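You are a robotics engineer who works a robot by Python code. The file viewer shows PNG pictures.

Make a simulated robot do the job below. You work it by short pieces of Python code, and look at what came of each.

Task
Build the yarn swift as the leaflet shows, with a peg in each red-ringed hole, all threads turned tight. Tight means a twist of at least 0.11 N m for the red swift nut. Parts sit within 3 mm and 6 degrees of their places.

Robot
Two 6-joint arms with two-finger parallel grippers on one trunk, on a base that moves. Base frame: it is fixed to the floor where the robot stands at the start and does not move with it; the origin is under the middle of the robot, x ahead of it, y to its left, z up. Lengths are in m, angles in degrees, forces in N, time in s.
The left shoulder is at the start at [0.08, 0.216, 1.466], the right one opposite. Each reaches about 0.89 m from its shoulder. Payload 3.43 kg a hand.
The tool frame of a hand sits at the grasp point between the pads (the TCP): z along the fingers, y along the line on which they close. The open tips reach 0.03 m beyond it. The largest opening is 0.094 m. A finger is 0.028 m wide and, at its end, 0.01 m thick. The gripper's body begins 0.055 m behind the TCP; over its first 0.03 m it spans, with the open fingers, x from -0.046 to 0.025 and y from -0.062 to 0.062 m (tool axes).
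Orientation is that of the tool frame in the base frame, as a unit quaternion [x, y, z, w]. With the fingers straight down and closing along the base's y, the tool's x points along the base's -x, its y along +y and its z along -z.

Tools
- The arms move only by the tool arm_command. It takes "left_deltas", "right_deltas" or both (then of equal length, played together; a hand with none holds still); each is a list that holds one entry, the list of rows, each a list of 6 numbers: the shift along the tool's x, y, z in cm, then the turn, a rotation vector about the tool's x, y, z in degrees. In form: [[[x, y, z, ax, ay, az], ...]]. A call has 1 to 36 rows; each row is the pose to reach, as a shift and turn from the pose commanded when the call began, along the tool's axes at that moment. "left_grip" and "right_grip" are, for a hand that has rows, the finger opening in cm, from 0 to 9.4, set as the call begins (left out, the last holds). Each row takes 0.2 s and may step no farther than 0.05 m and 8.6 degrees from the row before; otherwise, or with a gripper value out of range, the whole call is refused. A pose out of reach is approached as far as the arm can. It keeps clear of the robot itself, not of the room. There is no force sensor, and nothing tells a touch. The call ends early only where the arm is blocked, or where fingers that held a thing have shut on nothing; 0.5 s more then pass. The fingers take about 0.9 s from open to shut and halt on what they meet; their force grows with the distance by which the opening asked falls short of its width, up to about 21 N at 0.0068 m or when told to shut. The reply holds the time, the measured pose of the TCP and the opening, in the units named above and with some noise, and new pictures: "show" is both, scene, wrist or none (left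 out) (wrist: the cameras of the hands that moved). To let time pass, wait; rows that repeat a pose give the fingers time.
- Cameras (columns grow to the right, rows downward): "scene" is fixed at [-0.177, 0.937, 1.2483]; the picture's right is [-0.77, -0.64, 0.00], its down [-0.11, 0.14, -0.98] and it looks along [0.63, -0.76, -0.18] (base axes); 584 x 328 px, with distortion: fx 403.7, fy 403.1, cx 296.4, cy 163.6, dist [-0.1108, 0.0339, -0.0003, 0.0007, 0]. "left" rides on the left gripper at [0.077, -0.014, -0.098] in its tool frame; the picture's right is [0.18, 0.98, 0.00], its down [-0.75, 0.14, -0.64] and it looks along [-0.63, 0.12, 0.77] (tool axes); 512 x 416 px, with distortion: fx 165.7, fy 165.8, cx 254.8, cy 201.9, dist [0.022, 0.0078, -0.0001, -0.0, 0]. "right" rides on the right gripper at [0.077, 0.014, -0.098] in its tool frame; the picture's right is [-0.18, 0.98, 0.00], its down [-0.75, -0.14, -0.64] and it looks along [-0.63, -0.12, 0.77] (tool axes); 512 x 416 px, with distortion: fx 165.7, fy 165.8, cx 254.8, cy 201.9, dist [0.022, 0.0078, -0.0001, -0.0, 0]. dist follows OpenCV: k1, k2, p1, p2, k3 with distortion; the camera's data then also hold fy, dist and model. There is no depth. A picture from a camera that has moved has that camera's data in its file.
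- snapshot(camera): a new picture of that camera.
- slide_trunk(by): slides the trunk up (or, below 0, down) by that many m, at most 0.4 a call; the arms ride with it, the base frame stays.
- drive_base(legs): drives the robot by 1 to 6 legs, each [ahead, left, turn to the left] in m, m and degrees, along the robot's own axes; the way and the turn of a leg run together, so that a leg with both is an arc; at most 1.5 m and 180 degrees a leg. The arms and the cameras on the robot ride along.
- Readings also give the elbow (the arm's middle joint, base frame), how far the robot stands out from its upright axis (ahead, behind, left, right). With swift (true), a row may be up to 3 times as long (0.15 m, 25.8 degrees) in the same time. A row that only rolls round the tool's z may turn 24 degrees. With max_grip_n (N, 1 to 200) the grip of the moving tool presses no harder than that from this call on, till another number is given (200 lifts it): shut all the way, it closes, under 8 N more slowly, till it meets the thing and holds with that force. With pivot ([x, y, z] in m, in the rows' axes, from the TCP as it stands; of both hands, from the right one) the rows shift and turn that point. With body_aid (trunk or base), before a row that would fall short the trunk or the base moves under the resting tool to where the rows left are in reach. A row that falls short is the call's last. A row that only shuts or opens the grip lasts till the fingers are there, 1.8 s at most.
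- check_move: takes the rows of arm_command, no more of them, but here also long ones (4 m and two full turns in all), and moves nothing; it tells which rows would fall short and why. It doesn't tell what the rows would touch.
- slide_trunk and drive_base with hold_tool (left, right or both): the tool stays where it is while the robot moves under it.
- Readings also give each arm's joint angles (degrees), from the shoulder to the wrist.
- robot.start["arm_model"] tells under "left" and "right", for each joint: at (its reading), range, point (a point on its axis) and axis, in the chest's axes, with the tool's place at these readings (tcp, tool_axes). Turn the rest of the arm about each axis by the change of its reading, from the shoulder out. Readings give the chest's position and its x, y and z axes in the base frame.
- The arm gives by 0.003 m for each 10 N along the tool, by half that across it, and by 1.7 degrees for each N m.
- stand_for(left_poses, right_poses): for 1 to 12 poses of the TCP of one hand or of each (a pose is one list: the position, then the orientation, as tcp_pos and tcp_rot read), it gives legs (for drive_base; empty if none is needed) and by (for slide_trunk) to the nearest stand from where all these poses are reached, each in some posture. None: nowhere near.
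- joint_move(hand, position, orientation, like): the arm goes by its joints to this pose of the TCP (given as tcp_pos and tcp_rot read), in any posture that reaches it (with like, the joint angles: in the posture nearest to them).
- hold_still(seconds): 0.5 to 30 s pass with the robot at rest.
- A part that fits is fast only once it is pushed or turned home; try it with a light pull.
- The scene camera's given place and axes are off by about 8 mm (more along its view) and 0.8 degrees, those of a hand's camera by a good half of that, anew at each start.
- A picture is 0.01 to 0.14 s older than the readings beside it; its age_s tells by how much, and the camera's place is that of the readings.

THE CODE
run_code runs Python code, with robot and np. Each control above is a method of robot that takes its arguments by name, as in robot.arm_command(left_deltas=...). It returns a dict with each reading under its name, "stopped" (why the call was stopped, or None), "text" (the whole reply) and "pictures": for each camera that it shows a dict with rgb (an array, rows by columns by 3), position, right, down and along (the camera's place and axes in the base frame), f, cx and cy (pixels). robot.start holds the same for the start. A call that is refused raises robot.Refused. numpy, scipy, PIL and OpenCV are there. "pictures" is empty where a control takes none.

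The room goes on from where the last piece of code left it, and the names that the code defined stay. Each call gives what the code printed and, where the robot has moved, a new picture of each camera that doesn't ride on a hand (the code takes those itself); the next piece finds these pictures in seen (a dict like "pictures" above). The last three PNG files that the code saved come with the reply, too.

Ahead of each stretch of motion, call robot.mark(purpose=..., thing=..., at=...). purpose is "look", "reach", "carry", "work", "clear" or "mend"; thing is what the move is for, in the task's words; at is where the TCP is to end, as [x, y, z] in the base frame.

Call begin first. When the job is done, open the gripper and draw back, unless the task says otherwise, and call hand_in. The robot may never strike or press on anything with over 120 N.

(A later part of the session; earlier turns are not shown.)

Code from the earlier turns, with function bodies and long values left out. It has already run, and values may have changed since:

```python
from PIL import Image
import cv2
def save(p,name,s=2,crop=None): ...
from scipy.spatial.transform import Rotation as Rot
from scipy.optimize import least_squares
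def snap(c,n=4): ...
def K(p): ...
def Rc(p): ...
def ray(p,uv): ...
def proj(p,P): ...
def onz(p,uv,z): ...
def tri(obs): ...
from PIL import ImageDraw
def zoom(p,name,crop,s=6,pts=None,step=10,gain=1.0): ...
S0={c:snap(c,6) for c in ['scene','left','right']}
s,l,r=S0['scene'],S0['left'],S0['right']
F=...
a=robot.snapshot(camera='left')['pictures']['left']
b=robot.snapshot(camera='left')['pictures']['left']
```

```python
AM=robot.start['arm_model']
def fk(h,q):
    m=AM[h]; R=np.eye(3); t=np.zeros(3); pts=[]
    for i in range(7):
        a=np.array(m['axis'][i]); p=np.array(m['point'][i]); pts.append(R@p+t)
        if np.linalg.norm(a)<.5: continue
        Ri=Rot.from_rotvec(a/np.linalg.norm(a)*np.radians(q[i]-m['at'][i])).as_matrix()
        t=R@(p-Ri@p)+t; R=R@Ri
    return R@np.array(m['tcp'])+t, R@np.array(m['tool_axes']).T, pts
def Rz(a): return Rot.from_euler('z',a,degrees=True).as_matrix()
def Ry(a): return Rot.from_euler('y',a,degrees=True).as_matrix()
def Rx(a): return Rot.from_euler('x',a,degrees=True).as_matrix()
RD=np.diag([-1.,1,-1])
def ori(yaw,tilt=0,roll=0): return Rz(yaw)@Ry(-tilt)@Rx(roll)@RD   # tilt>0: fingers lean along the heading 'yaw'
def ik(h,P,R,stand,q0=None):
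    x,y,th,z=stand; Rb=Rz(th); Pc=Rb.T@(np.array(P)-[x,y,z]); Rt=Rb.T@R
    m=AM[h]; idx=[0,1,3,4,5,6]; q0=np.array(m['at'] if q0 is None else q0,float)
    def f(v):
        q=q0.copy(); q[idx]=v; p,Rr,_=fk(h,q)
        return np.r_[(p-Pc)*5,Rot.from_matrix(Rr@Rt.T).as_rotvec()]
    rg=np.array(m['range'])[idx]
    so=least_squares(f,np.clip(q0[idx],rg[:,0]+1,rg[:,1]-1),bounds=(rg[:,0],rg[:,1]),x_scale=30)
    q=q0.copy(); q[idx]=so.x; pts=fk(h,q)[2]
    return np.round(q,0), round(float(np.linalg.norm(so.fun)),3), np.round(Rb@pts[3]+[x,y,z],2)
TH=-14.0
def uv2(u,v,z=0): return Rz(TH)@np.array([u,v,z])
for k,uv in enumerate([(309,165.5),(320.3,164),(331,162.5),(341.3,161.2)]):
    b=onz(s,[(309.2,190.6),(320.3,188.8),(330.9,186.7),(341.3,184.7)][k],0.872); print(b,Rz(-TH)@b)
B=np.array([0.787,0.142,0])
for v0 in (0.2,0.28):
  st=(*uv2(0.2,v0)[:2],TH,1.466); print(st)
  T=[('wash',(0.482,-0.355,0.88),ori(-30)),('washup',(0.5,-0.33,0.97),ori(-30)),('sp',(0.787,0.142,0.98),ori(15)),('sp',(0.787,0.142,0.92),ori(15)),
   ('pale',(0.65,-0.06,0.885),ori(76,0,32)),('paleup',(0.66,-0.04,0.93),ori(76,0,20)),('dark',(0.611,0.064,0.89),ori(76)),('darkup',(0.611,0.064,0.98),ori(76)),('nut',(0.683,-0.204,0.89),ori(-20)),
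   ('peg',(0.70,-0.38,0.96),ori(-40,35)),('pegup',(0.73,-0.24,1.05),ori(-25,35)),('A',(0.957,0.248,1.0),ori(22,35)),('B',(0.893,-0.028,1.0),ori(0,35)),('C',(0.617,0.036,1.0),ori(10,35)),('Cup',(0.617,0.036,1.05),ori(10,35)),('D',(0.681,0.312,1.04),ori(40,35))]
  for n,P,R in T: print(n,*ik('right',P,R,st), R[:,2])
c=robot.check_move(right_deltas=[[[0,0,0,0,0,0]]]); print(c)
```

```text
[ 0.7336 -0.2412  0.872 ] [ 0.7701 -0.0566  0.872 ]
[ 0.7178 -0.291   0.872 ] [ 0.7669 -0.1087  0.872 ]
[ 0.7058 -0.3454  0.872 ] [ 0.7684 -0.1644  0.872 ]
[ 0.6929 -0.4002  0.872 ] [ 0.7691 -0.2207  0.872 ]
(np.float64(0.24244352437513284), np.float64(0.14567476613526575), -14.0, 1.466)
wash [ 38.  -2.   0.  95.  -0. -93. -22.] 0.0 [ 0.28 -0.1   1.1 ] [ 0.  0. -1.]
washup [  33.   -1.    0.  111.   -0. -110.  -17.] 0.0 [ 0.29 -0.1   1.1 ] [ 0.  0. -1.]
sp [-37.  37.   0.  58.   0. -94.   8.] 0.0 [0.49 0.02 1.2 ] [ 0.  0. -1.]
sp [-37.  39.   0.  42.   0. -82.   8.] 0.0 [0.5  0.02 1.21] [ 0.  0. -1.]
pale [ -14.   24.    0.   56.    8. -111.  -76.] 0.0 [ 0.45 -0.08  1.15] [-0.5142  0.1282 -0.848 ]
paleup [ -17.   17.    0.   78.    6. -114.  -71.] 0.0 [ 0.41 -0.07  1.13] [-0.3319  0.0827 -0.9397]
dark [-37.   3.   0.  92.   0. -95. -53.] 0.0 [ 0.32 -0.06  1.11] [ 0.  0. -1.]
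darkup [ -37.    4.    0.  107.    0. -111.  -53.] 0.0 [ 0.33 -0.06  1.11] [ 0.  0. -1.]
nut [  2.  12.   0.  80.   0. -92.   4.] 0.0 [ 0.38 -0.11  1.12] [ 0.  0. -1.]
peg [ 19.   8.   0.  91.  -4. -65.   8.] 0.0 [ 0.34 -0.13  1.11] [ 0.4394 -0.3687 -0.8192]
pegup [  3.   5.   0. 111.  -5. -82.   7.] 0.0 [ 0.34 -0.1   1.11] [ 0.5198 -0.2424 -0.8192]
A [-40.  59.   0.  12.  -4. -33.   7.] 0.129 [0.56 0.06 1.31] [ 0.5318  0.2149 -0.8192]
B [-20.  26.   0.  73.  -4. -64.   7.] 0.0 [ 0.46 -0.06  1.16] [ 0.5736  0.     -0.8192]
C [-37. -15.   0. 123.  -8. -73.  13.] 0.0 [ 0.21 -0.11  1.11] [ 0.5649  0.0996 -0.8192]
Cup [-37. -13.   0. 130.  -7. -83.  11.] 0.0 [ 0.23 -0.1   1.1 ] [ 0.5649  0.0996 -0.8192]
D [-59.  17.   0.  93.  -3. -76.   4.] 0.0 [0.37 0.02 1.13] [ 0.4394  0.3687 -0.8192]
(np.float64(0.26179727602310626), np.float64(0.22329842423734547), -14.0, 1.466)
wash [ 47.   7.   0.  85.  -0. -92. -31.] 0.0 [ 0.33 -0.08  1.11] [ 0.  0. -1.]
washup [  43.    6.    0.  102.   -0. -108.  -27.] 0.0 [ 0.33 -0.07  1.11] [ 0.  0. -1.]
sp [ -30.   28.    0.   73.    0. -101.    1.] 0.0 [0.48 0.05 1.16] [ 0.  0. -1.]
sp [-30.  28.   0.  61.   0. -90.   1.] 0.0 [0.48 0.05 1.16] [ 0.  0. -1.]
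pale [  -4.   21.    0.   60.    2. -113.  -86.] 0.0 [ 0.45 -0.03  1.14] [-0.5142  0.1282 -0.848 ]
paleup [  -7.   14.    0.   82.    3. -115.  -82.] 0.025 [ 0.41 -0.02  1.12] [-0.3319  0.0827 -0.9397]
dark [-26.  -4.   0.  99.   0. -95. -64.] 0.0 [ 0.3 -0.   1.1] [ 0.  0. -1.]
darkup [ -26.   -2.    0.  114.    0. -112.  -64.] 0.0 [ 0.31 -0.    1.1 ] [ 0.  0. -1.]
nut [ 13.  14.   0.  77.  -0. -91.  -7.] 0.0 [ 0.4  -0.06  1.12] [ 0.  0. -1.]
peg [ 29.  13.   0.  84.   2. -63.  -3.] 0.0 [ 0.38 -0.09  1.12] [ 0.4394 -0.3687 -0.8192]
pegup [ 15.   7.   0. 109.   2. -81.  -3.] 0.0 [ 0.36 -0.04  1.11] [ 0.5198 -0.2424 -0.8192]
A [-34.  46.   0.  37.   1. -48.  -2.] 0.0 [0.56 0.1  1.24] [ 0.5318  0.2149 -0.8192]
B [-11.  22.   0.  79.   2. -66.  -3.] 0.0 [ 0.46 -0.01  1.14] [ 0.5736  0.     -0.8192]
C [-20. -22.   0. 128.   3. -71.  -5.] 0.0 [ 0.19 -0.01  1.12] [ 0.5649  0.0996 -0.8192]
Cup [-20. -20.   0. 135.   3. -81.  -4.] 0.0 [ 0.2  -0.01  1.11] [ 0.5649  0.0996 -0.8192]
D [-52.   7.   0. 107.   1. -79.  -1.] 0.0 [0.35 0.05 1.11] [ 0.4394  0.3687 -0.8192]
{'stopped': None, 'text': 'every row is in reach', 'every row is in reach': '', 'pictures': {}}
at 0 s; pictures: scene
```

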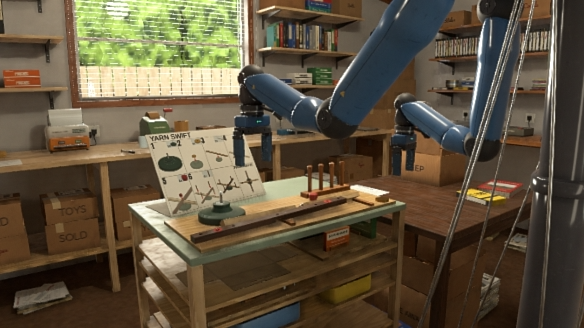

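```python
def nomcam(h):
    sg=1 if h=='right' else -1
    return np.array([0.077,0.0144*sg,-0.098])
for h in ['left','right']:
    p=S0[h]; P=np.array(robot.start[h+'_tcp_pos']); 
    print(h,RD.T@(p['position']-P), RD.T@Rc(p))
    pk,Rk,_=fk(h,robot.start[h+'_joint angles']); print(pk, Rk.T@(p['position']-pk-np.array([0,0,1.4655])), Rk.T@Rc(p))
CT={}
al=np.array([-0.6313,0.1181,0.7665]); ri=np.array([0.1839,0.9829,0]); dn=np.cross(al,ri)
CT['left']=np.array([ri,dn,al]).T
al=np.array([-0.6313,-0.1181,0.7665]); ri=np.array([-0.1839,0.9829,0]); dn=np.cross(al,ri)
CT['right']=np.array([ri,dn,al]).T
def toolcam(h,p,t=None,R=None):
    q=dict(p); R=CT[h] if R is None else R; q['position']=nomcam(h) if t is None else t; q['right'],q['down'],q['along']=R.T; return q
w=0.047
fp=[(x,sg*y,z) for sg in(-1,1) for x in(-.014,.014) for y,z in((w,.03),(w+.01,.03),(w,.02),(w,.01),(w,0),(w,-.01),(w,-.02),(w,-.03))]
zoom(r,'a.png',(135,140,400,260),5.2,pts=proj(toolcam('right',r),fp),gain=1.7)
zoom(l,'b.png',(110,140,385,270),5,pts=proj(toolcam('left',l),fp),gain=1.7)
pts=np.r_[proj(s,np.array(fp)@RD.T+robot.start['left_tcp_pos']),proj(s,np.array(fp)@RD.T+robot.start['right_tcp_pos'])]
zoom(s,'c.png',(220,90,440,185),6,pts=pts,gain=1.7)
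```

```text
left [ 0.0771 -0.0162 -0.0989] [[ 0.1839 -0.7534 -0.6313]
 [ 0.9829  0.1409  0.1181]
 [-0.     -0.6423  0.7665]]
[ 0.6188  0.1523 -0.3868] [ 0.0766 -0.0152 -0.0988] [[ 0.1857 -0.7535 -0.6307]
 [ 0.9826  0.1423  0.1193]
 [-0.0001 -0.6419  0.7668]]
right [ 0.078   0.0176 -0.0985] [[-0.1853 -0.7531 -0.6313]
 [ 0.9827 -0.1414 -0.1198]
 [ 0.0009 -0.6425  0.7663]]
[ 0.3901 -0.3385 -0.466 ] [ 0.0766  0.0155 -0.0981] [[-0.1854 -0.7532 -0.6312]
 [ 0.9827 -0.1415 -0.1198]
 [ 0.0009 -0.6424  0.7663]]
at 0 s; pictures: a.png, b.png, c.png
```

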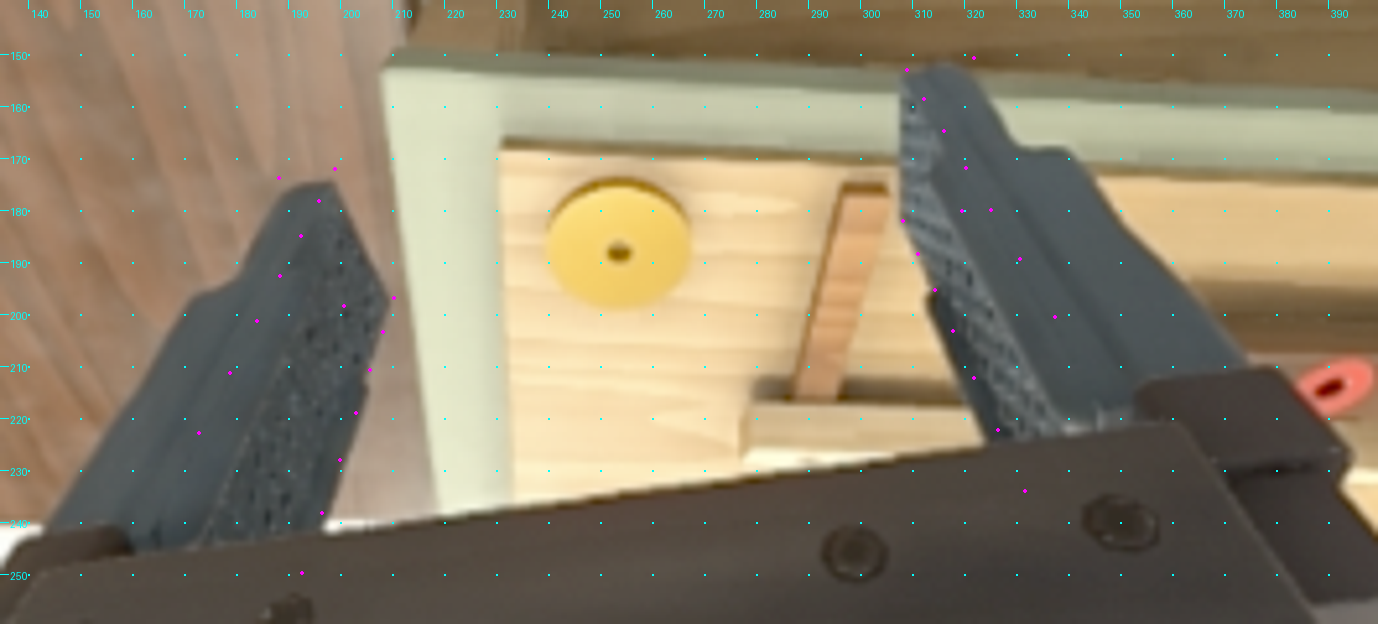

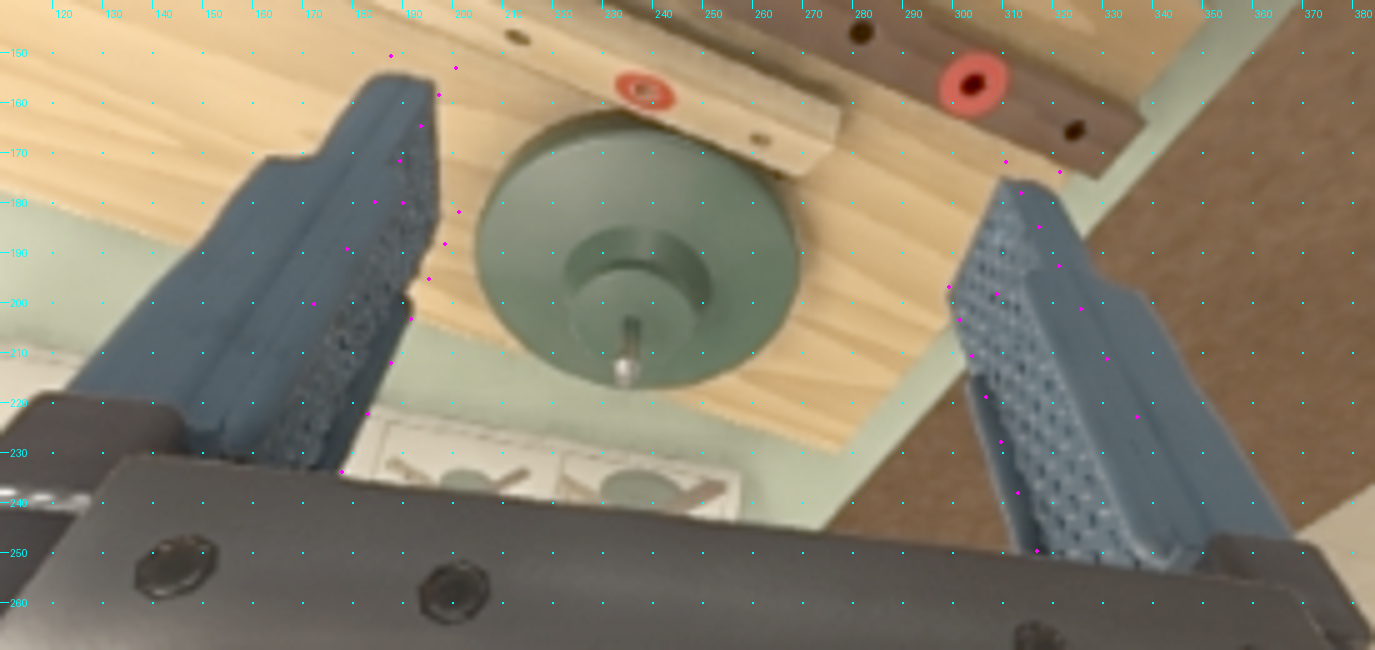

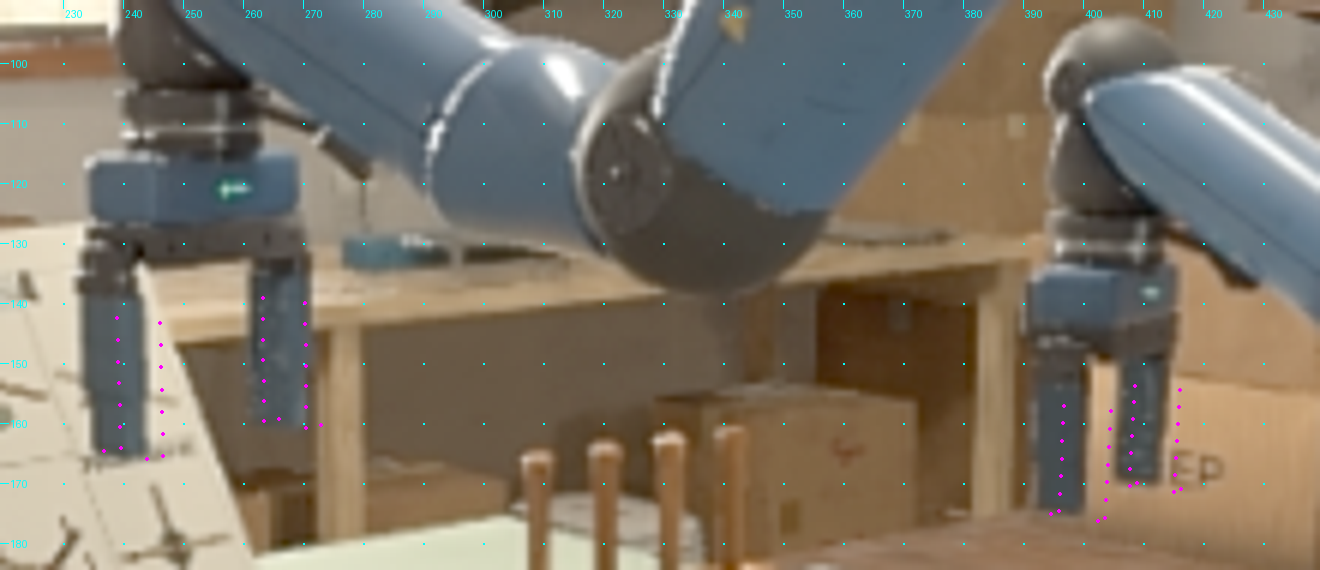

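```python
PIC={'s0':('scene',S0['scene']),'l0':('left',S0['left']),'r0':('right',S0['right'])}
OBS={}
nm={id(s):'s0',id(l):'l0',id(r):'r0'}
for k,o in F.items():
    if k in('nut','sp_bot','slatL','pale_endL_top','pale_endL_low'): continue
    OBS[k]={nm[id(p)]:uv for p,uv in o}
OBS['leafBL']={'s0':(171,216),'l0':(257.5,234),'r0':(478,279)}
OBS['leafBR']={'s0':(265.5,193.7),'l0':(105.5,207.5)}
OBS['table_nearL']={'s0':(191,259),'l0':(370.5,137.5)}
OBS['board_farL']={'s0':(164.3,221.5),'l0':(277.5,230)}
# tool-fixed points: (hand, point, pixel, sigma)
TOBS=[('right',(.0135,.047,.03),(307.6,153.7),1),('right',(-.0135,.047,.03),(307.6,181.5),1),('right',(.0135,-.047,.03),(198.3,174),1),('right',(-.0135,-.047,.03),(209.6,197.5),1),
('left',(.0135,-.047,.03),(196.3,155.3),1),('left',(-.0135,-.047,.03),(197.5,183),1),('left',(.0135,.047,.03),(309.7,174.6),1),('left',(-.0135,.047,.03),(298.7,198.8),1)]
WOBS=[('s0',(0.6191,0.1517+.052,1.0794-.03),(239.2,165.0),.7),('s0',(0.6191,0.1517-.052,1.0794-.03),(265.6,160.0),.7),('s0',(0.3905,-.3374+.052,.9996-.03),(396.3,174.6),.7),('s0',(0.3905,-.3374-.052,.9996-.03),(409.2,169.4),.7)]
CAL={c:np.zeros(6) for c in('scene','left','right')}; PN={}; LM={}
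def adj(p,d):
    q=dict(p); R=Rc(p); q['position']=p['position']+R@d[:3]; R=R@Rot.from_rotvec(d[3:]).as_matrix(); q['right'],q['down'],q['along']=R.T; return q
def C(n):
    c,p=PIC[n]; return adj(p,CAL[c]+PN.get(n,0))
SP,SR=0.0004,0.06
def ba(verbose=True,sig=0.4):
    global PN
    names=[k for k in OBS if len(OBS[k])>1]; pics=sorted({n for k in names for n in OBS[k]}); hp=[n for n in pics if PIC[n][0]!='scene']
    cams=['scene','left','right']
    x0=np.r_[np.concatenate([CAL[c] for c in cams]),np.concatenate([PN.get(n,np.zeros(6)) for n in hp]),np.concatenate([tri([(C(n),uv[:2]) for n,uv in OBS[k].items()])[0] for k in names])]
    per={n:([i for i,k in enumerate(names) if n in OBS[k]],np.array([OBS[k][n][:2] for k in names if n in OBS[k]]),np.array([(list(OBS[k][n])+[sig])[2] for k in names if n in OBS[k]])) for n in pics}
    def f(x,det=False):
        cal={c:x[6*i:6*i+6] for i,c in enumerate(cams)}; pn={n:x[18+6*i:24+6*i] for i,n in enumerate(hp)}; X=x[18+6*len(hp):].reshape(-1,3)
        res=[cal['scene']/np.r_[.005,.005,.01,[np.radians(.5)]*3]]+[cal[h]/np.r_[.002,.002,.004,[np.radians(.3)]*3] for h in cams[1:]]+[pn[n]/np.r_[[SP]*3,[np.radians(SR)]*3] for n in hp]
        D={}
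        for n in pics:
            c,p=PIC[n]; i,uv,sg=per[n]; e=proj(adj(p,cal[c]+pn.get(n,0)),X[i])-uv; res.append((e/sg[:,None]).ravel()); D[n]=e
        for h,P,uv,sg in TOBS: res.append((proj(adj(toolcam(h,S0[h]),cal[h]),P)[0]-uv)/sg)
        for n,P,uv,sg in WOBS: res.append((proj(adj(PIC[n][1],cal[PIC[n][0]]+pn.get(n,0)),P)[0]-uv)/sg)
        return D if det else np.concatenate(res)
    so=least_squares(f,x0,x_scale=0.001,loss='soft_l1',f_scale=2,max_nfev=25); x=so.x
    sd=np.sqrt(np.diag(np.linalg.inv(so.jac.T@so.jac)))
    for i,c in enumerate(cams): CAL[c]=x[6*i:6*i+6]
    PN={n:x[18+6*i:24+6*i] for i,n in enumerate(hp)}
    X=x[18+6*len(hp):].reshape(-1,3); SX=sd[18+6*len(hp):].reshape(-1,3); D=f(x,True)
    for i,c in enumerate(cams): print(c,np.round(CAL[c][:3]*1e3,1),np.round(np.degrees(CAL[c][3:]),2),'sd',np.round(sd[6*i:6*i+3]*1e3,1),np.round(np.degrees(sd[6*i+3:6*i+6]),2))
    for i,k in enumerate(names):
        LM[k]=X[i]
        if verbose is True or (verbose and k in verbose): print(k,X[i],np.round(SX[i]*1e3,1),{n:round(float(np.linalg.norm(D[n][per[n][0].index(i)])),1) for n in OBS[k]})
ba()
def toolpose(h,p):
    R=Rc(p)@np.linalg.inv(CT[h]); u,_,vt=np.linalg.svd(R); R=u@vt; return p['position']-R@nomcam(h),R
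CMD={h:toolpose(h,S0[h]) for h in('left','right')}
LOG=[]
def path(h,wps,v=0.18,w=32,n=None,blend=0.03):
    P0,R0=CMD[h]; Ps=[P0];Rs=[R0]
    for P,R in wps: Ps.append(np.array(P,float)); Rs.append(Rs[-1] if R is None else R)
    T=[0]
    for i in range(1,len(Ps)): T.append(T[-1]+max(np.linalg.norm(Ps[i]-Ps[i-1])/v,np.degrees(Rot.from_matrix(Rs[i]@Rs[i-1].T).magnitude())/w,1e-3))
    T=np.array(T); X=np.array([np.r_[R0.T@(P-P0)*100,np.degrees(Rot.from_matrix(R0.T@R).as_rotvec())] for P,R in zip(Ps,Rs)])
    lin=lambda t: np.array([np.interp(t,T,X[:,j]) for j in range(6)])
    def at(t):
        for i in range(1,len(T)-1):
            b=min(blend/v,(T[i]-T[i-1])*.45,(T[i+1]-T[i])*.45)
            if abs(t-T[i])<b:
                a=(t-T[i]+b)/(2*b); return (1-a)**2*lin(T[i]-b)+2*a*(1-a)*X[i]+a*a*lin(T[i]+b)
        return lin(t)
    if n is None: n=min(36,int(np.ceil(T[-1]/0.2))+(2 if T[-1]>0.3 else 1))
    wt=np.array([min(1,(i+1)/2.5,(n-i)/2.5) for i in range(n)]); ts=np.cumsum(wt)/wt.sum()*T[-1]
    return [[round(float(a),4) for a in at(t)] for t in ts],(Ps[-1],Rs[-1])
def report(res,hs):
    for h in hs:
        P,R=CMD[h]; Pm=np.array(res[h+'_tcp_pos']); Rm=Rot.from_quat(res[h+'_tcp_rot']).as_matrix()
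        Pc,Rcam=toolpose(h,robot.snapshot(camera=h)['pictures'][h])
        LOG.append((h,P,R,Pm,Rm,Pc,Rcam,res[h+'_joint angles']))
        print(h,'t',res['time'],'cmd',P,'read-cmd',np.round((Pm-P)*1e3,1),'cam-cmd',np.round((Pc-P)*1e3,1),'rot',np.round(np.degrees(Rot.from_matrix(Rcam@R.T).as_rotvec()),2),'w',res[h+'_gripper_width'],'q',res[h+'_joint angles'],'chest',res['chest position'][2],'STOP:',res['stopped'])
    if res['stopped']: print(res['text'])
def go(h,wps,grip=None,v=0.18,w=32,n=None,blend=0.03,hold=0,**kw):
    rows,end=path(h,wps,v,w,n,blend); rows+= [rows[-1]]*hold
    a={h+'_deltas':[rows]}
    if grip is not None: a[h+'_grip']=grip
    res=robot.arm_command(**a,**kw); CMD[h]=end; report(res,[h]); return res
def chk(h,wps,**kw):
    rows,end=path(h,wps,**kw); print(len(rows),robot.check_move(**{h+'_deltas':[rows]})['text'])
def grip(h,g,**kw):
    res=robot.arm_command(**{h+'_deltas':[[[0]*6]],h+'_grip':g},**kw); report(res,[h]); return res
def pic(c,n,k=6):
    PIC[n]=(c,snap(c,k)); return C(n)
print(CMD)
```

```text
scene [ 1.1 -0.5  0.8] [-0.08  0.38  0.6 ] sd [3.6 4.1 4.5] [0.19 0.17 0.18]
left [ 2.  -1.6  3.1] [0.22 0.02 0.05] sd [0.8 0.7 1.1] [0.24 0.23 0.14]
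right [ 1.2 -0.3  0.1] [ 0.03 -0.23  0.39] sd [0.7 0.8 1.1] [0.24 0.2  0.17]
d_outL [0.6723 0.3061 0.8703] [1.5 1.5 1.8] {'s0': 0.2, 'l0': 0.2}
d_redL [0.6593 0.2573 0.8732] [1.4 1.3 1.8] {'s0': 0.1, 'l0': 0.0}
d_inL [0.6475 0.2095 0.8741] [1.4 1.2 1.8] {'s0': 0.0, 'l0': 0.0}
d_c [0.6112 0.064  0.8772] [1.1 1.  1.4] {'s0': 0.4, 'l0': 0.2, 'r0': 0.1}
d_inR [ 0.574  -0.0806  0.8828] [1.  1.1 1.1] {'s0': 0.0, 'l0': 0.0, 'r0': 0.1}
d_redR [ 0.5616 -0.1287  0.8847] [1.  1.1 1.1] {'s0': 0.1, 'l0': 0.1, 'r0': 0.2}
sp_top [0.7721 0.1423 0.9392] [2.9 1.2 2.5] {'s0': 1.4, 'l0': 0.6}
wash [ 0.4762 -0.356   0.8613] [1.7 1.1 2.1] {'s0': 0.1, 'r0': 0.1}
board_nearL [0.6239 0.3448 0.8499] [1.5 1.6 1.8] {'s0': 0.2, 'l0': 0.2}
board_nearR [ 0.4378 -0.3872  0.8487] [1.6 1.3 2.3] {'s0': 0.2, 'r0': 0.1}
table_nearR [ 0.4102 -0.4191  0.8351] [1.5 1.6 2.5] {'s0': 0.3, 'r0': 0.1}
leafBL [0.9358 0.2226 0.8462] [3.1 1.7 2.4] {'s0': 0.3, 'l0': 0.5, 'r0': 0.2}
leafBR [ 0.9039 -0.1915  0.8413] [5.6 5.3 4. ] {'s0': 0.5, 'l0': 0.2}
table_nearL [0.6128 0.3834 0.8398] [1.6 1.7 1.9] {'s0': 0.1, 'l0': 0.1}
board_farL [0.8994 0.274  0.8495] [3.2 1.8 2.6] {'s0': 0.6, 'l0': 0.6}
{'left': (array([0.6191, 0.1517, 1.0794]), array([[-1.,  0.,  0.],
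       [ 0.,  1.,  0.],
       [-0.,  0., -1.]])), 'right': (array([ 0.3905, -0.3376,  0.9996]), array([[-1.    ,  0.0014,  0.0002],
       [ 0.0014,  1.    , -0.001 ],
       [-0.0002, -0.001 , -1.    ]]))}
at 0 s; pictures: none, as the robot has not moved
```

```python
CMD['right']=(CMD['right'][0],RD.copy()); CMD['left']=(CMD['left'][0],RD.copy())
rr,er=path('right',[((0.4762,-0.356,0.915),ori(20))],n=9)
rl,el=path('left',[((0.615,0.31,1.079),ori(-15)),((0.566,0.458,1.079),ori(-30))],n=9,blend=0.1)
print(robot.check_move(left_deltas=[rl],right_deltas=[rr])['text'])
robot.mark(purpose='reach',thing='yellow washer',at=[0.4762,-0.356,0.882])
res=robot.arm_command(left_deltas=[rl],right_deltas=[rr],right_grip=7.0)
CMD['right']=er;CMD['left']=el; report(res,['left','right']); print(res['text'])
s1=pic('scene','s1');l1=pic('left','l1');r1=pic('right','r1')
zoom(s1,'a.png',(140,120,275,225),9,step=1000,gain=1.2)
zoom(l1,'b.png',(0,0,300,300),4,step=20)
zoom(r1,'c.png',(130,80,512,300),3.6,step=20)
```

```text
every row is in reach
left t 2.2 cmd [0.566 0.458 1.079] read-cmd [ 1.2 -0.2  1.4] cam-cmd [0.5 0.3 2. ] rot [-0.08 -0.09 -0.12] w 0.0938 q [26.7, 34.9, 0.0, 79.2, 0.2, -113.9, -56.7] chest 1.4655 STOP: None
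right t 2.2 cmd [ 0.4762 -0.356   0.915 ] read-cmd [ 0.8  0.2 -0.1] cam-cmd [ 1.3 -0.1 -0.9] rot [-0.05  0.18 -0.23] w 0.0701 q [19.5, 10.4, 0.0, 86.9, -0.1, -97.4, -39.2] chest 1.4655 STOP: None
time: 2.2
left_tcp_pos: [0.5672, 0.4578, 1.0804]
left_tcp_rot: [0.26, 0.966, 0.0, 0.001]
left_gripper_width: 0.0938
left_joint angles: [26.7, 34.9, 0.0, 79.2, 0.2, -113.9, -56.7]
left_elbow: [0.2908, 0.323, 1.192]
right_tcp_pos: [0.477, -0.3558, 0.9149]
right_tcp_rot: [-0.171, 0.985, -0.001, -0.002]
right_gripper_width: 0.0701
right_joint angles: [19.5, 10.4, 0.0, 86.9, -0.1, -97.4, -39.2]
right_elbow: [0.1762, -0.2495, 1.1147]
left joints allow a turn about the tool's z of: [110.0, -220.0]
right joints allow a turn about the tool's z of: [210.0, -130.0]
trunk travel left (down, up): [-0.797, 0.043]
robot x, y, heading: [-0.0012, 0.0048, -0.1]
stands out: [0.618, 0.332, 0.52, 0.41]
chest position: [0.0007, 0.0014, 1.4655]
chest axes: [[1.0, -0.0001, -0.0003], [0.0001, 1.0, -0.0002], [0.0003, 0.0002, 1.0]]
at 2 s; pictures: scene, a.png, b.png, c.png
```

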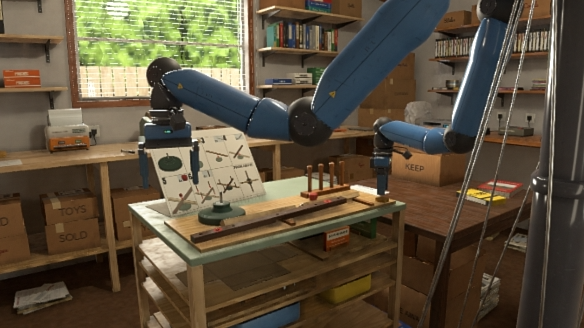

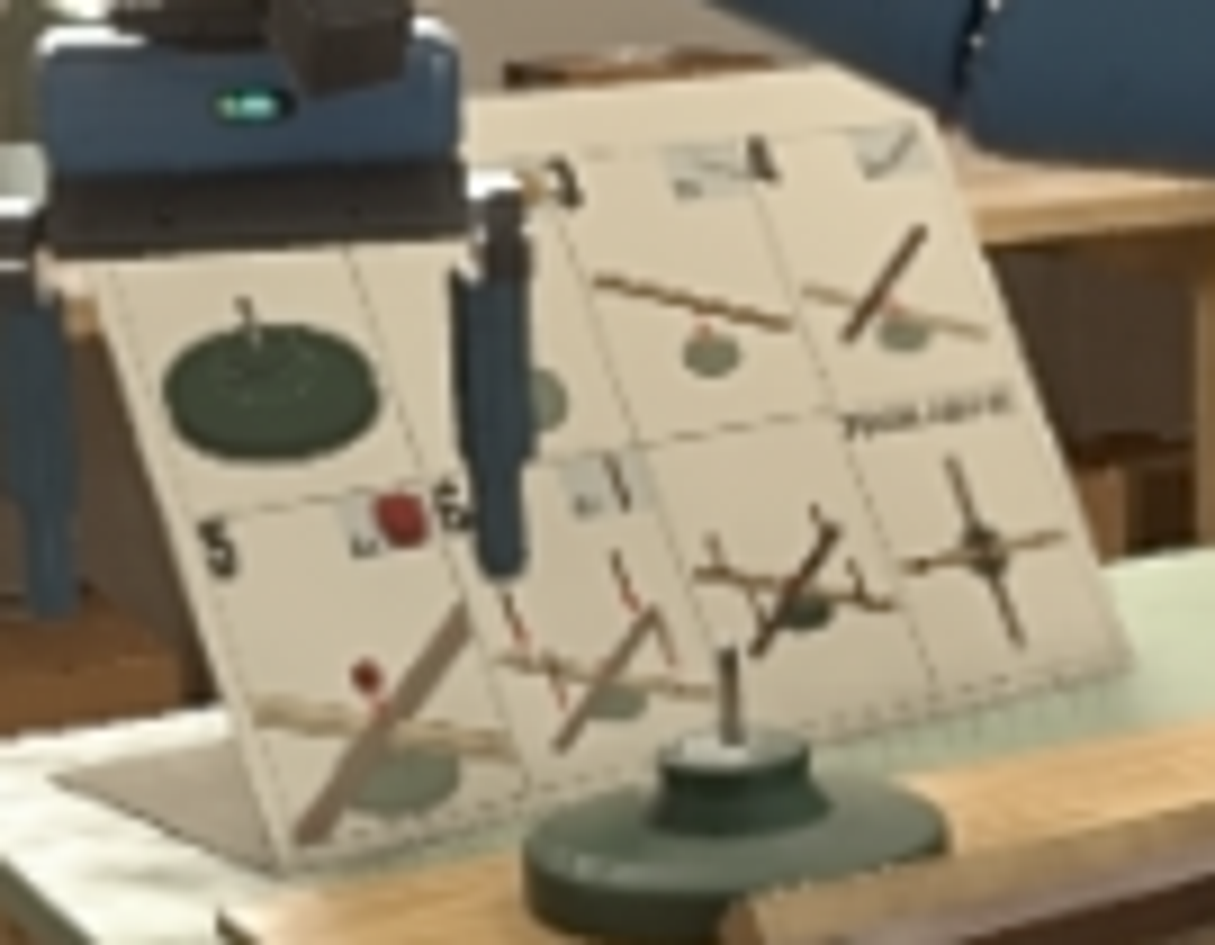

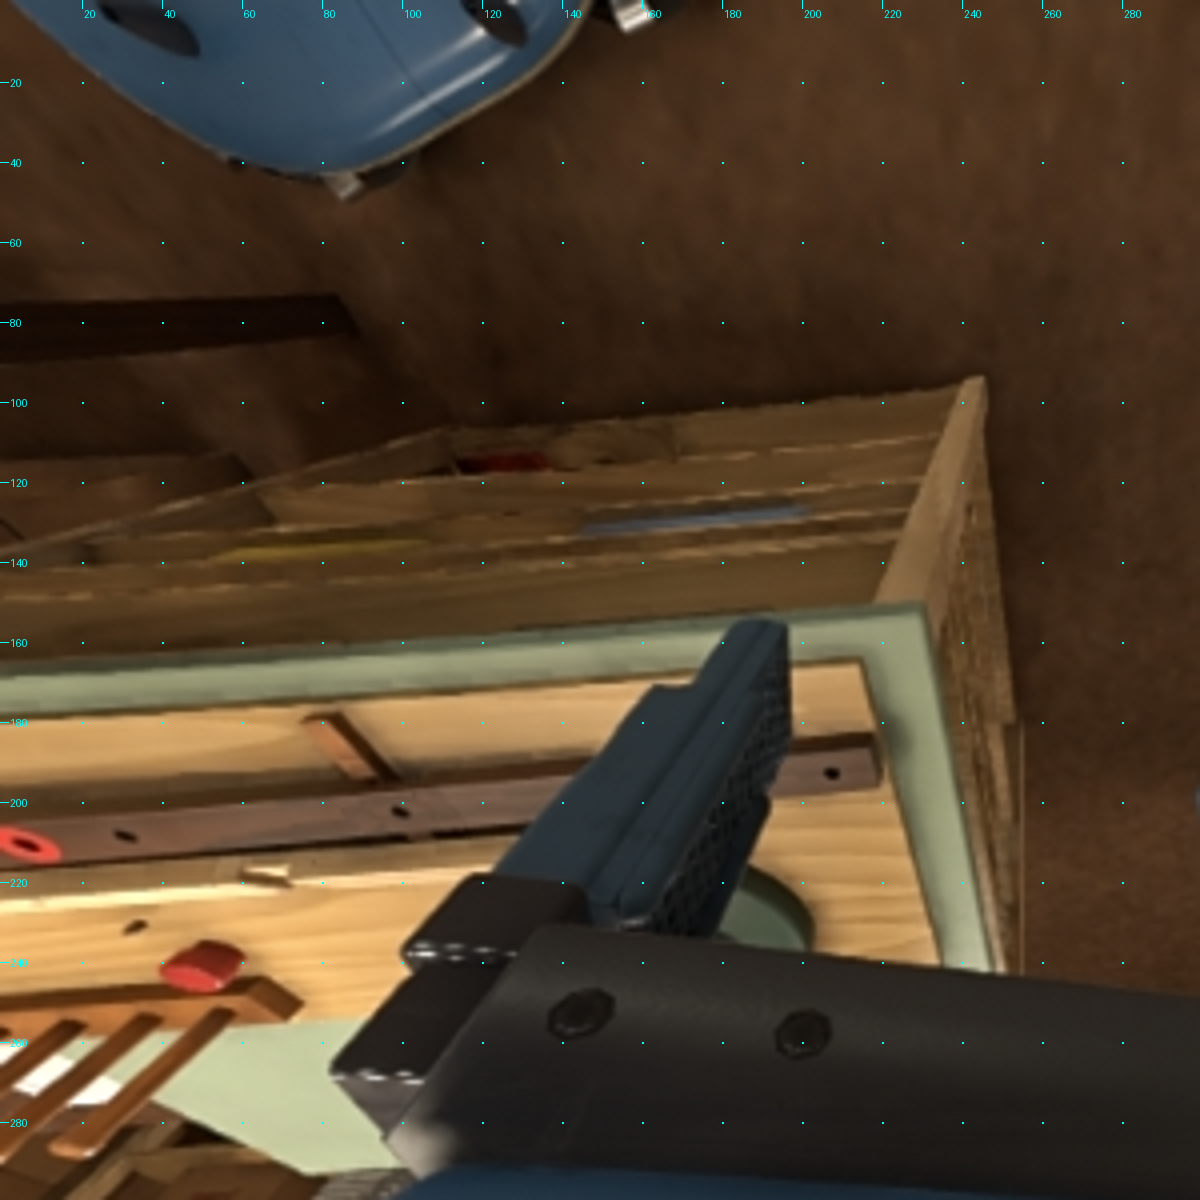

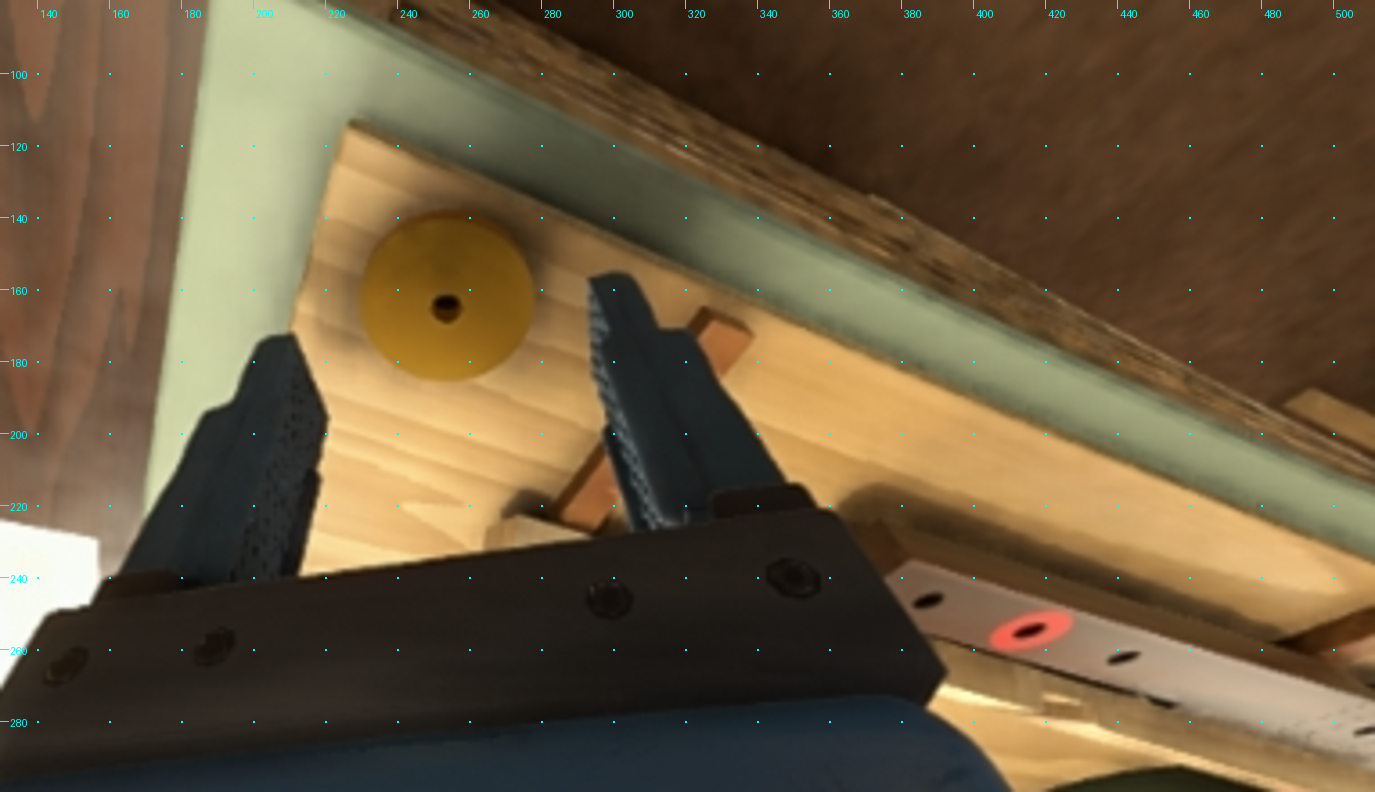

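```python
from scipy.ndimage import map_coordinates, gaussian_filter1d
def samp(p,uv):
    a=p['rgb'].astype(float); return np.stack([map_coordinates(a[...,c],[uv[:,1],uv[:,0]],order=1,mode='nearest') for c in range(3)],-1)
def basis(n):
    n=np.array(n,float); n/=np.linalg.norm(n); e1=np.array([1.,0,0])-n*n[0]; e1/=np.linalg.norm(e1); return e1,np.cross(n,e1),n
def circ(p,c,rad,n=(0,0,1),band=0.003,angs=None,ch=None,fixr=False,it=3,ret=False):
    e1,e2,n=basis(n); c=np.array(c,float); angs=np.arange(0,360,6) if angs is None else np.array(angs)
    for _ in range(it):
        rs=np.linspace(max(rad-band,0.0003),rad+band,61); E=[]
        for a in np.radians(angs):
            d=np.cos(a)*e1+np.sin(a)*e2; v=samp(p,proj(p,c+rs[:,None]*d)); g=gaussian_filter1d(v,max(1,0.0005/(rs[1]-rs[0])),axis=0,order=1,mode='nearest')
            g=np.linalg.norm(g,axis=1) if ch is None else np.maximum(g@np.array(ch,float),0)
            i=np.argmax(g)
            if 1<i<59: E.append((rs[i]*np.cos(a),rs[i]*np.sin(a)))
        E=np.array(E); so=least_squares(lambda x:(np.hypot(E[:,0]-x[0],E[:,1]-x[1])-(rad if fixr else x[2]))*1e3,[0,0,rad],loss='cauchy',f_scale=.2,x_scale=.001)
        c=c+so.x[0]*e1+so.x[1]*e2; rad=rad if fixr else so.x[2]; band=max(band*.7,0.0015)
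    return c,round(rad,5),tuple(np.round(proj(p,c)[0],2)),round(float(np.median(abs(so.fun))),2)
def ortho(p,name,c,half=0.04,n=(0,0,1),px=900,circles=(),gain=1.3,step=0.01,e1=None):
    a,b,n=basis(n)
    if e1 is not None: a=np.array(e1,float);a=a-n*(a@n);a/=np.linalg.norm(a);b=np.cross(n,a)
    g=np.linspace(-half,half,px); A,Bq=np.meshgrid(g,-g); P=np.array(c)+A.reshape(-1,1)*a+Bq.reshape(-1,1)*b
    Q=(P-p['position'])@Rc(p); x=Q[:,0]/Q[:,2];y=Q[:,1]/Q[:,2]; r2=x*x+y*y; k=p['dist']; f=1+k[0]*r2+k[1]*r2*r2
    u=(x*f+2*k[2]*x*y+k[3]*(r2+2*x*x))*p['f']+p['cx']; v=(y*f+k[2]*(r2+2*y*y)+2*k[3]*x*y)*p['fy']+p['cy']
    im=cv2.remap(p['rgb'],u.reshape(px,px).astype(np.float32),v.reshape(px,px).astype(np.float32),cv2.INTER_CUBIC)
    im=Image.fromarray((255*(im/255.)**(1/gain)).astype(np.uint8)); d=ImageDraw.Draw(im); sc=(px-1)/(2*half); m=(px-1)/2
    k=int(half/step)
    for i in range(-k,k+1):
        d.text((m+i*step*sc,2),str(round(i*step*1e3)),fill=(0,255,255)); d.text((2,m-i*step*sc-5),str(round(i*step*1e3)),fill=(0,255,255))
        for j in range(-k,k+1): X=m+i*step*sc;Y=m+j*step*sc; d.ellipse([X-1,Y-1,X+1,Y+1],fill=(0,255,255))
    for rr_ in circles:
        for t in np.radians(np.arange(0,360,10)): X=m+rr_*sc*np.cos(t);Y=m+rr_*sc*np.sin(t); d.ellipse([X-1,Y-1,X+1,Y+1],fill=(255,0,255))
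    if name: im.save(name)
    return im
def side(ims,name):
    W=sum(i.width for i in ims);H=max(i.height for i in ims);o=Image.new('RGB',(W,H));x=0
    for i in ims:o.paste(i,(x,0));x+=i.width
    o.save(name)
for i in range(3): print(robot.snapshot(camera='right')['pictures']['right']['position'])
print(PIC['r1'][1]['position'])
w1=circ(r1,onz(r1,(253.7,165),0.8613),0.025,angs=range(-95,96,5)); print(w1)
print(circ(r1,w1[0],0.0042,band=.002))
w0=circ(C('r0'),LM['wash'],0.025,angs=range(-90,91,5)); print(w0)
side([ortho(r1,None,w1[0],px=650,circles=[.025,.0043]),ortho(C('r0'),None,w0[0],px=650,circles=[.025,.0043])],'a.png')
zoom(r1,'b.png',(190,100,350,245),7,gain=1.4)
for n in ['l0','l1','r0','r1']:
    for k in ['d_outL','d_redL','d_inL','d_c','d_inR','d_redR']:
        p=C(n); uv=proj(p,LM[k])[0]
        if (n,k) in [('l1','d_redL'),('l1','d_inL')] or not(3<uv[0]<509 and 3<uv[1]<400): continue
        o=circ(p,LM[k],0.0045,band=.004,ch=(1,.3,.3)); print(n,k,o,uv); OBS[k][n]=o[2]+(0.3,)
```

```text
[ 0.4005 -0.3685  1.0124]
[ 0.4005 -0.3685  1.0124]
[ 0.4005 -0.3685  1.0124]
[ 0.4005 -0.3685  1.0124]
(array([ 0.4774, -0.3566,  0.8613]), np.float64(0.02407), (np.float64(253.53), np.float64(165.47)), 0.07)
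(array([ 0.4773, -0.3566,  0.8613]), np.float64(0.0041), (np.float64(253.57), np.float64(165.32)), 0.06)
(array([ 0.4776, -0.3561,  0.8613]), np.float64(0.02426), (np.float64(253.61), np.float64(188.51)), 0.2)
l0 d_outL (array([0.6718, 0.3064, 0.8703]), np.float64(0.00434), (np.float64(324.59), np.float64(165.58)), 0.23) [324.368  165.7578]
l0 d_redL (array([0.6599, 0.2577, 0.8732]), np.float64(0.00459), (np.float64(304.03), np.float64(156.56)), 0.2) [303.9805 156.2597]
l0 d_inL (array([0.6475, 0.2099, 0.8741]), np.float64(0.0046), (np.float64(281.92), np.float64(146.04)), 0.08) [281.7077 146.0143]
l0 d_c (array([0.6114, 0.0645, 0.8772]), np.float64(0.00449), (np.float64(199.65), np.float64(107.42)), 0.13) [199.3323 107.2198]
l0 d_inR (array([ 0.5743, -0.0804,  0.8828]), np.float64(0.00483), (np.float64(74.85), np.float64(45.57)), 0.07) [74.5225 45.16  ]
l0 d_redR (array([ 0.5619, -0.1288,  0.8847]), np.float64(0.00501), (np.float64(10.19), np.float64(11.62)), 0.07) [10.0628 11.2242]
l1 d_outL (array([0.6725, 0.3078, 0.8703]), np.float64(0.00432), (np.float64(207.52), np.float64(192.96)), 0.15) [206.8331 193.0689]
l1 d_c (array([0.6109, 0.0659, 0.8772]), np.float64(0.00373), (np.float64(99.48), np.float64(202.55)), 0.31) [ 98.9568 202.853 ]
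l1 d_inR (array([ 0.5741, -0.0765,  0.8828]), np.float64(0.00398), (np.float64(30.97), np.float64(208.61)), 0.34) [ 29.5098 209.0415]
l1 d_redR (array([ 0.562 , -0.1249,  0.8847]), np.float64(0.00478), (np.float64(6.18), np.float64(210.88)), 0.31) [  4.6202 211.1757]
r0 d_c (array([0.611 , 0.0645, 0.8772]), np.float64(0.00403), (np.float64(507.03), np.float64(216.24)), 0.39) [506.5742 216.3486]
r0 d_inR (array([ 0.5746, -0.0802,  0.8828]), np.float64(0.00432), (np.float64(418.38), np.float64(214.76)), 0.25) [418.2775 214.5447]
r0 d_redR (array([ 0.5621, -0.1283,  0.8847]), np.float64(0.00422), (np.float64(390.41), np.float64(214.14)), 0.25) [390.2664 213.9971]
r1 d_c (array([0.6124, 0.0669, 0.8772]), np.float64(0.004), (np.float64(509.7), np.float64(282.48)), 0.29) [508.703  281.9301]
r1 d_inR (array([ 0.574 , -0.0807,  0.8828]), np.float64(0.00441), (np.float64(441.56), np.float64(262.12)), 0.3) [441.6324 262.1442]
r1 d_redR (array([ 0.5622, -0.1291,  0.8847]), np.float64(0.00444), (np.float64(415.48), np.float64(254.81)), 0.21) [416.1463 254.6075]
at 2 s; pictures: a.png, b.png
```

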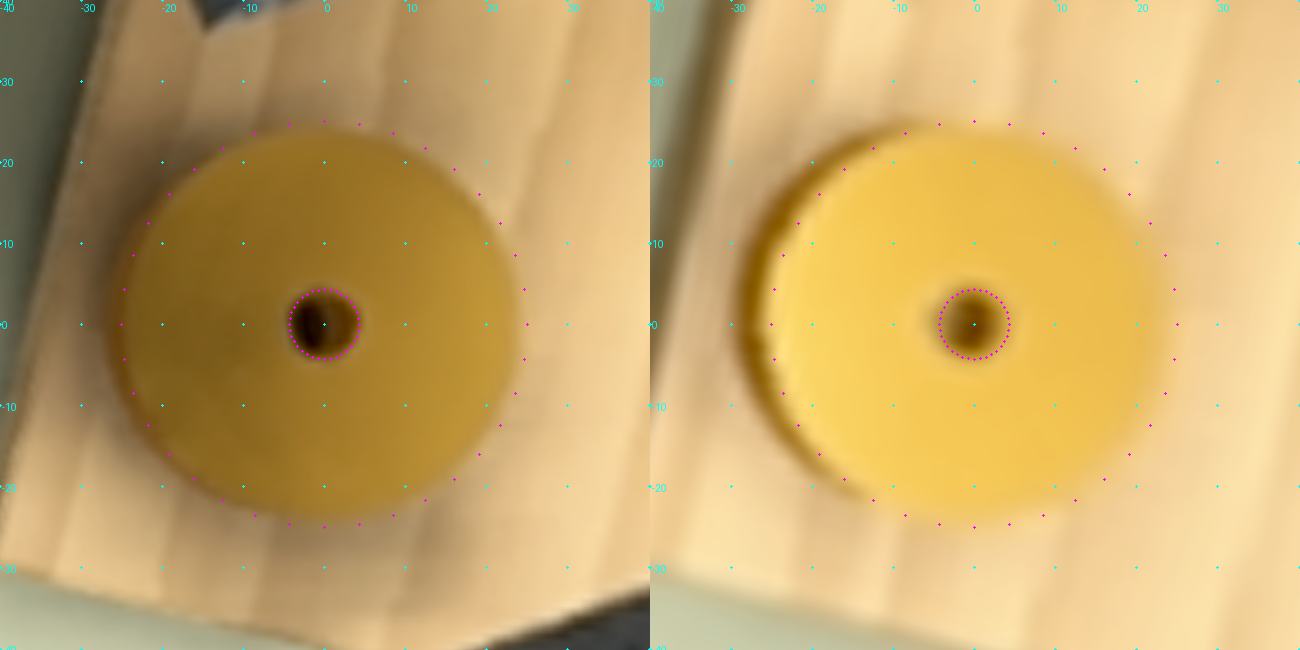

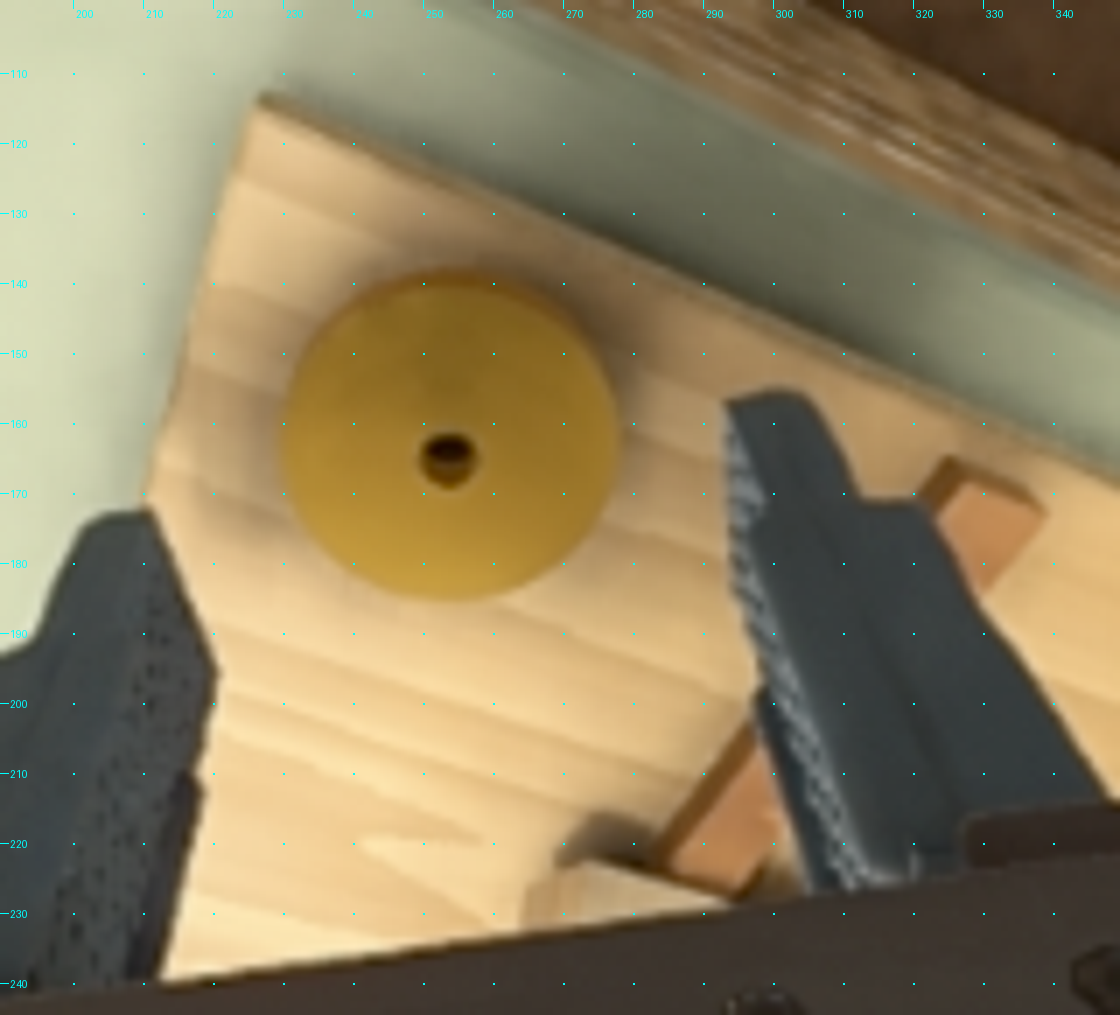

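```python
OBS['wash']['r0']=w0[2]+(.25,);OBS['wash']['r1']=w1[2]+(.2,)
del OBS['d_c']['r1']
OBS['board_nearR']['r1']=(226,114.8); OBS['board_nearL']['l1']=(214.5,164.8); OBS['table_nearL']['l1']=(230.5,153)
OBS['d_outR']={'s0':(338,197.7),'r1':circ(r1,onz(r1,(387.5,246.5),.8865),0.0045,band=.004,ch=(1,.3,.3))[2]}
TOBS+=[('right',(.0135,.035,.03),(292.6,156.7),1),('right',(-.0135,.035,.03),(294,183.7),1),('right',(.0135,-.035,.03),(211,171.8),1),('right',(-.0135,-.035,.03),(220.8,195.3),1)]
SP,SR=0.0007,0.13
ba()
W=LM['wash']
assert abs(W[2]-0.8613)<0.002
res=go('right',[((0.4767,-0.3562,W[2]+0.0205),None)],v=0.08)
r2=pic('right','r2')
w2=circ(r2,W,0.024,angs=range(-95,96,5)); print(w2)
res=grip('right',0)
r3=pic('right','r3')
w3=circ(r3,W,0.0042,band=.003); print(w3)
zoom(r3,'b.png',(190,120,330,245),7,gain=1.4)
```

```text
scene [ 2.1  1.1 -3.2] [-0.01  0.29  0.63] sd [3.5 4.  3.2] [0.19 0.16 0.17]
left [ 1.8 -1.8  3.1] [0.11 0.06 0.  ] sd [0.6 0.7 1.1] [0.21 0.16 0.13]
right [ 1.2 -0.3  0. ] [ 0.1  -0.2   0.46] sd [0.6 0.7 0.9] [0.22 0.19 0.16]
d_outL [0.6725 0.3074 0.8705] [1.2 1.  1.4] {'s0': 0.4, 'l0': 0.1, 'l1': 0.2}
d_redL [0.6605 0.2586 0.8726] [1.3 1.1 1.6] {'s0': 0.1, 'l0': 0.0}
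d_inL [0.6482 0.2108 0.8735] [1.2 1.  1.6] {'s0': 0.1, 'l0': 0.0}
d_c [0.6117 0.0648 0.8774] [0.9 1.  1.1] {'s0': 0.2, 'l0': 0.2, 'r0': 0.1, 'l1': 0.3}
d_inR [ 0.575  -0.0798  0.8826] [0.9 1.  0.9] {'s0': 0.2, 'l0': 0.1, 'r0': 0.2, 'l1': 0.1, 'r1': 0.2}
d_redR [ 0.5627 -0.1283  0.8844] [0.9 1.  0.9] {'s0': 0.0, 'l0': 0.0, 'r0': 0.2, 'l1': 0.1, 'r1': 0.1}
sp_top [0.7733 0.143  0.9389] [2.9 1.2 2.5] {'s0': 1.5, 'l0': 0.7}
wash [ 0.4775 -0.3564  0.8608] [1.1 0.7 1.8] {'s0': 0.1, 'r0': 0.2, 'r1': 0.1}
board_nearL [0.6242 0.3466 0.8489] [1.3 1.1 1.5] {'s0': 0.1, 'l0': 0.3, 'l1': 0.3}
board_nearR [ 0.4387 -0.3871  0.8479] [1.  0.9 2. ] {'s0': 0.3, 'r0': 0.3, 'r1': 0.2}
table_nearR [ 0.4102 -0.4192  0.8347] [1.3 1.5 2.4] {'s0': 0.4, 'r0': 0.2}
leafBL [0.9381 0.224  0.8457] [2.6 1.5 2. ] {'s0': 0.3, 'l0': 0.5, 'r0': 0.1}
leafBR [ 0.9051 -0.1906  0.8415] [5.1 4.8 3.8] {'s0': 0.4, 'l0': 0.2}
table_nearL [0.6139 0.3861 0.8384] [1.3 1.2 1.6] {'s0': 0.6, 'l0': 0.2, 'l1': 0.8}
board_farL [0.9013 0.2756 0.8491] [2.9 1.6 2.4] {'s0': 0.6, 'l0': 0.6}
d_outR [ 0.5502 -0.177   0.8862] [1.1 1.3 1.1] {'s0': 0.1, 'r1': 0.0}
right t 3.7 cmd [ 0.4767 -0.3562  0.8813] read-cmd [ 0.2 -1.5  0.8] cam-cmd [ 1.1 -2.1  1.5] rot [-0.08  0.06 -0.36] w 0.0702 q [19.7, 10.7, 0.0, 80.6, 0.0, -91.3, -39.4] chest 1.4653 STOP: None
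(array([ 0.4772, -0.3576,  0.8608]), np.float64(0.02434), (np.float64(254.79), np.float64(182.27)), 0.11)
right t 4.9 cmd [ 0.4767 -0.3562  0.8813] read-cmd [ 0.6 -1.7  0.8] cam-cmd [-0.5 -0.8  2. ] rot [0.12 0.01 0.16] w 0.0493 q [19.7, 10.8, 0.0, 80.6, 0.0, -91.4, -39.9] chest 1.4652 STOP: None
(array([ 0.4761, -0.3569,  0.8608]), np.float64(0.00427), (np.float64(253.88), np.float64(182.23)), 0.05)
at 5 s; pictures: scene, b.png
```

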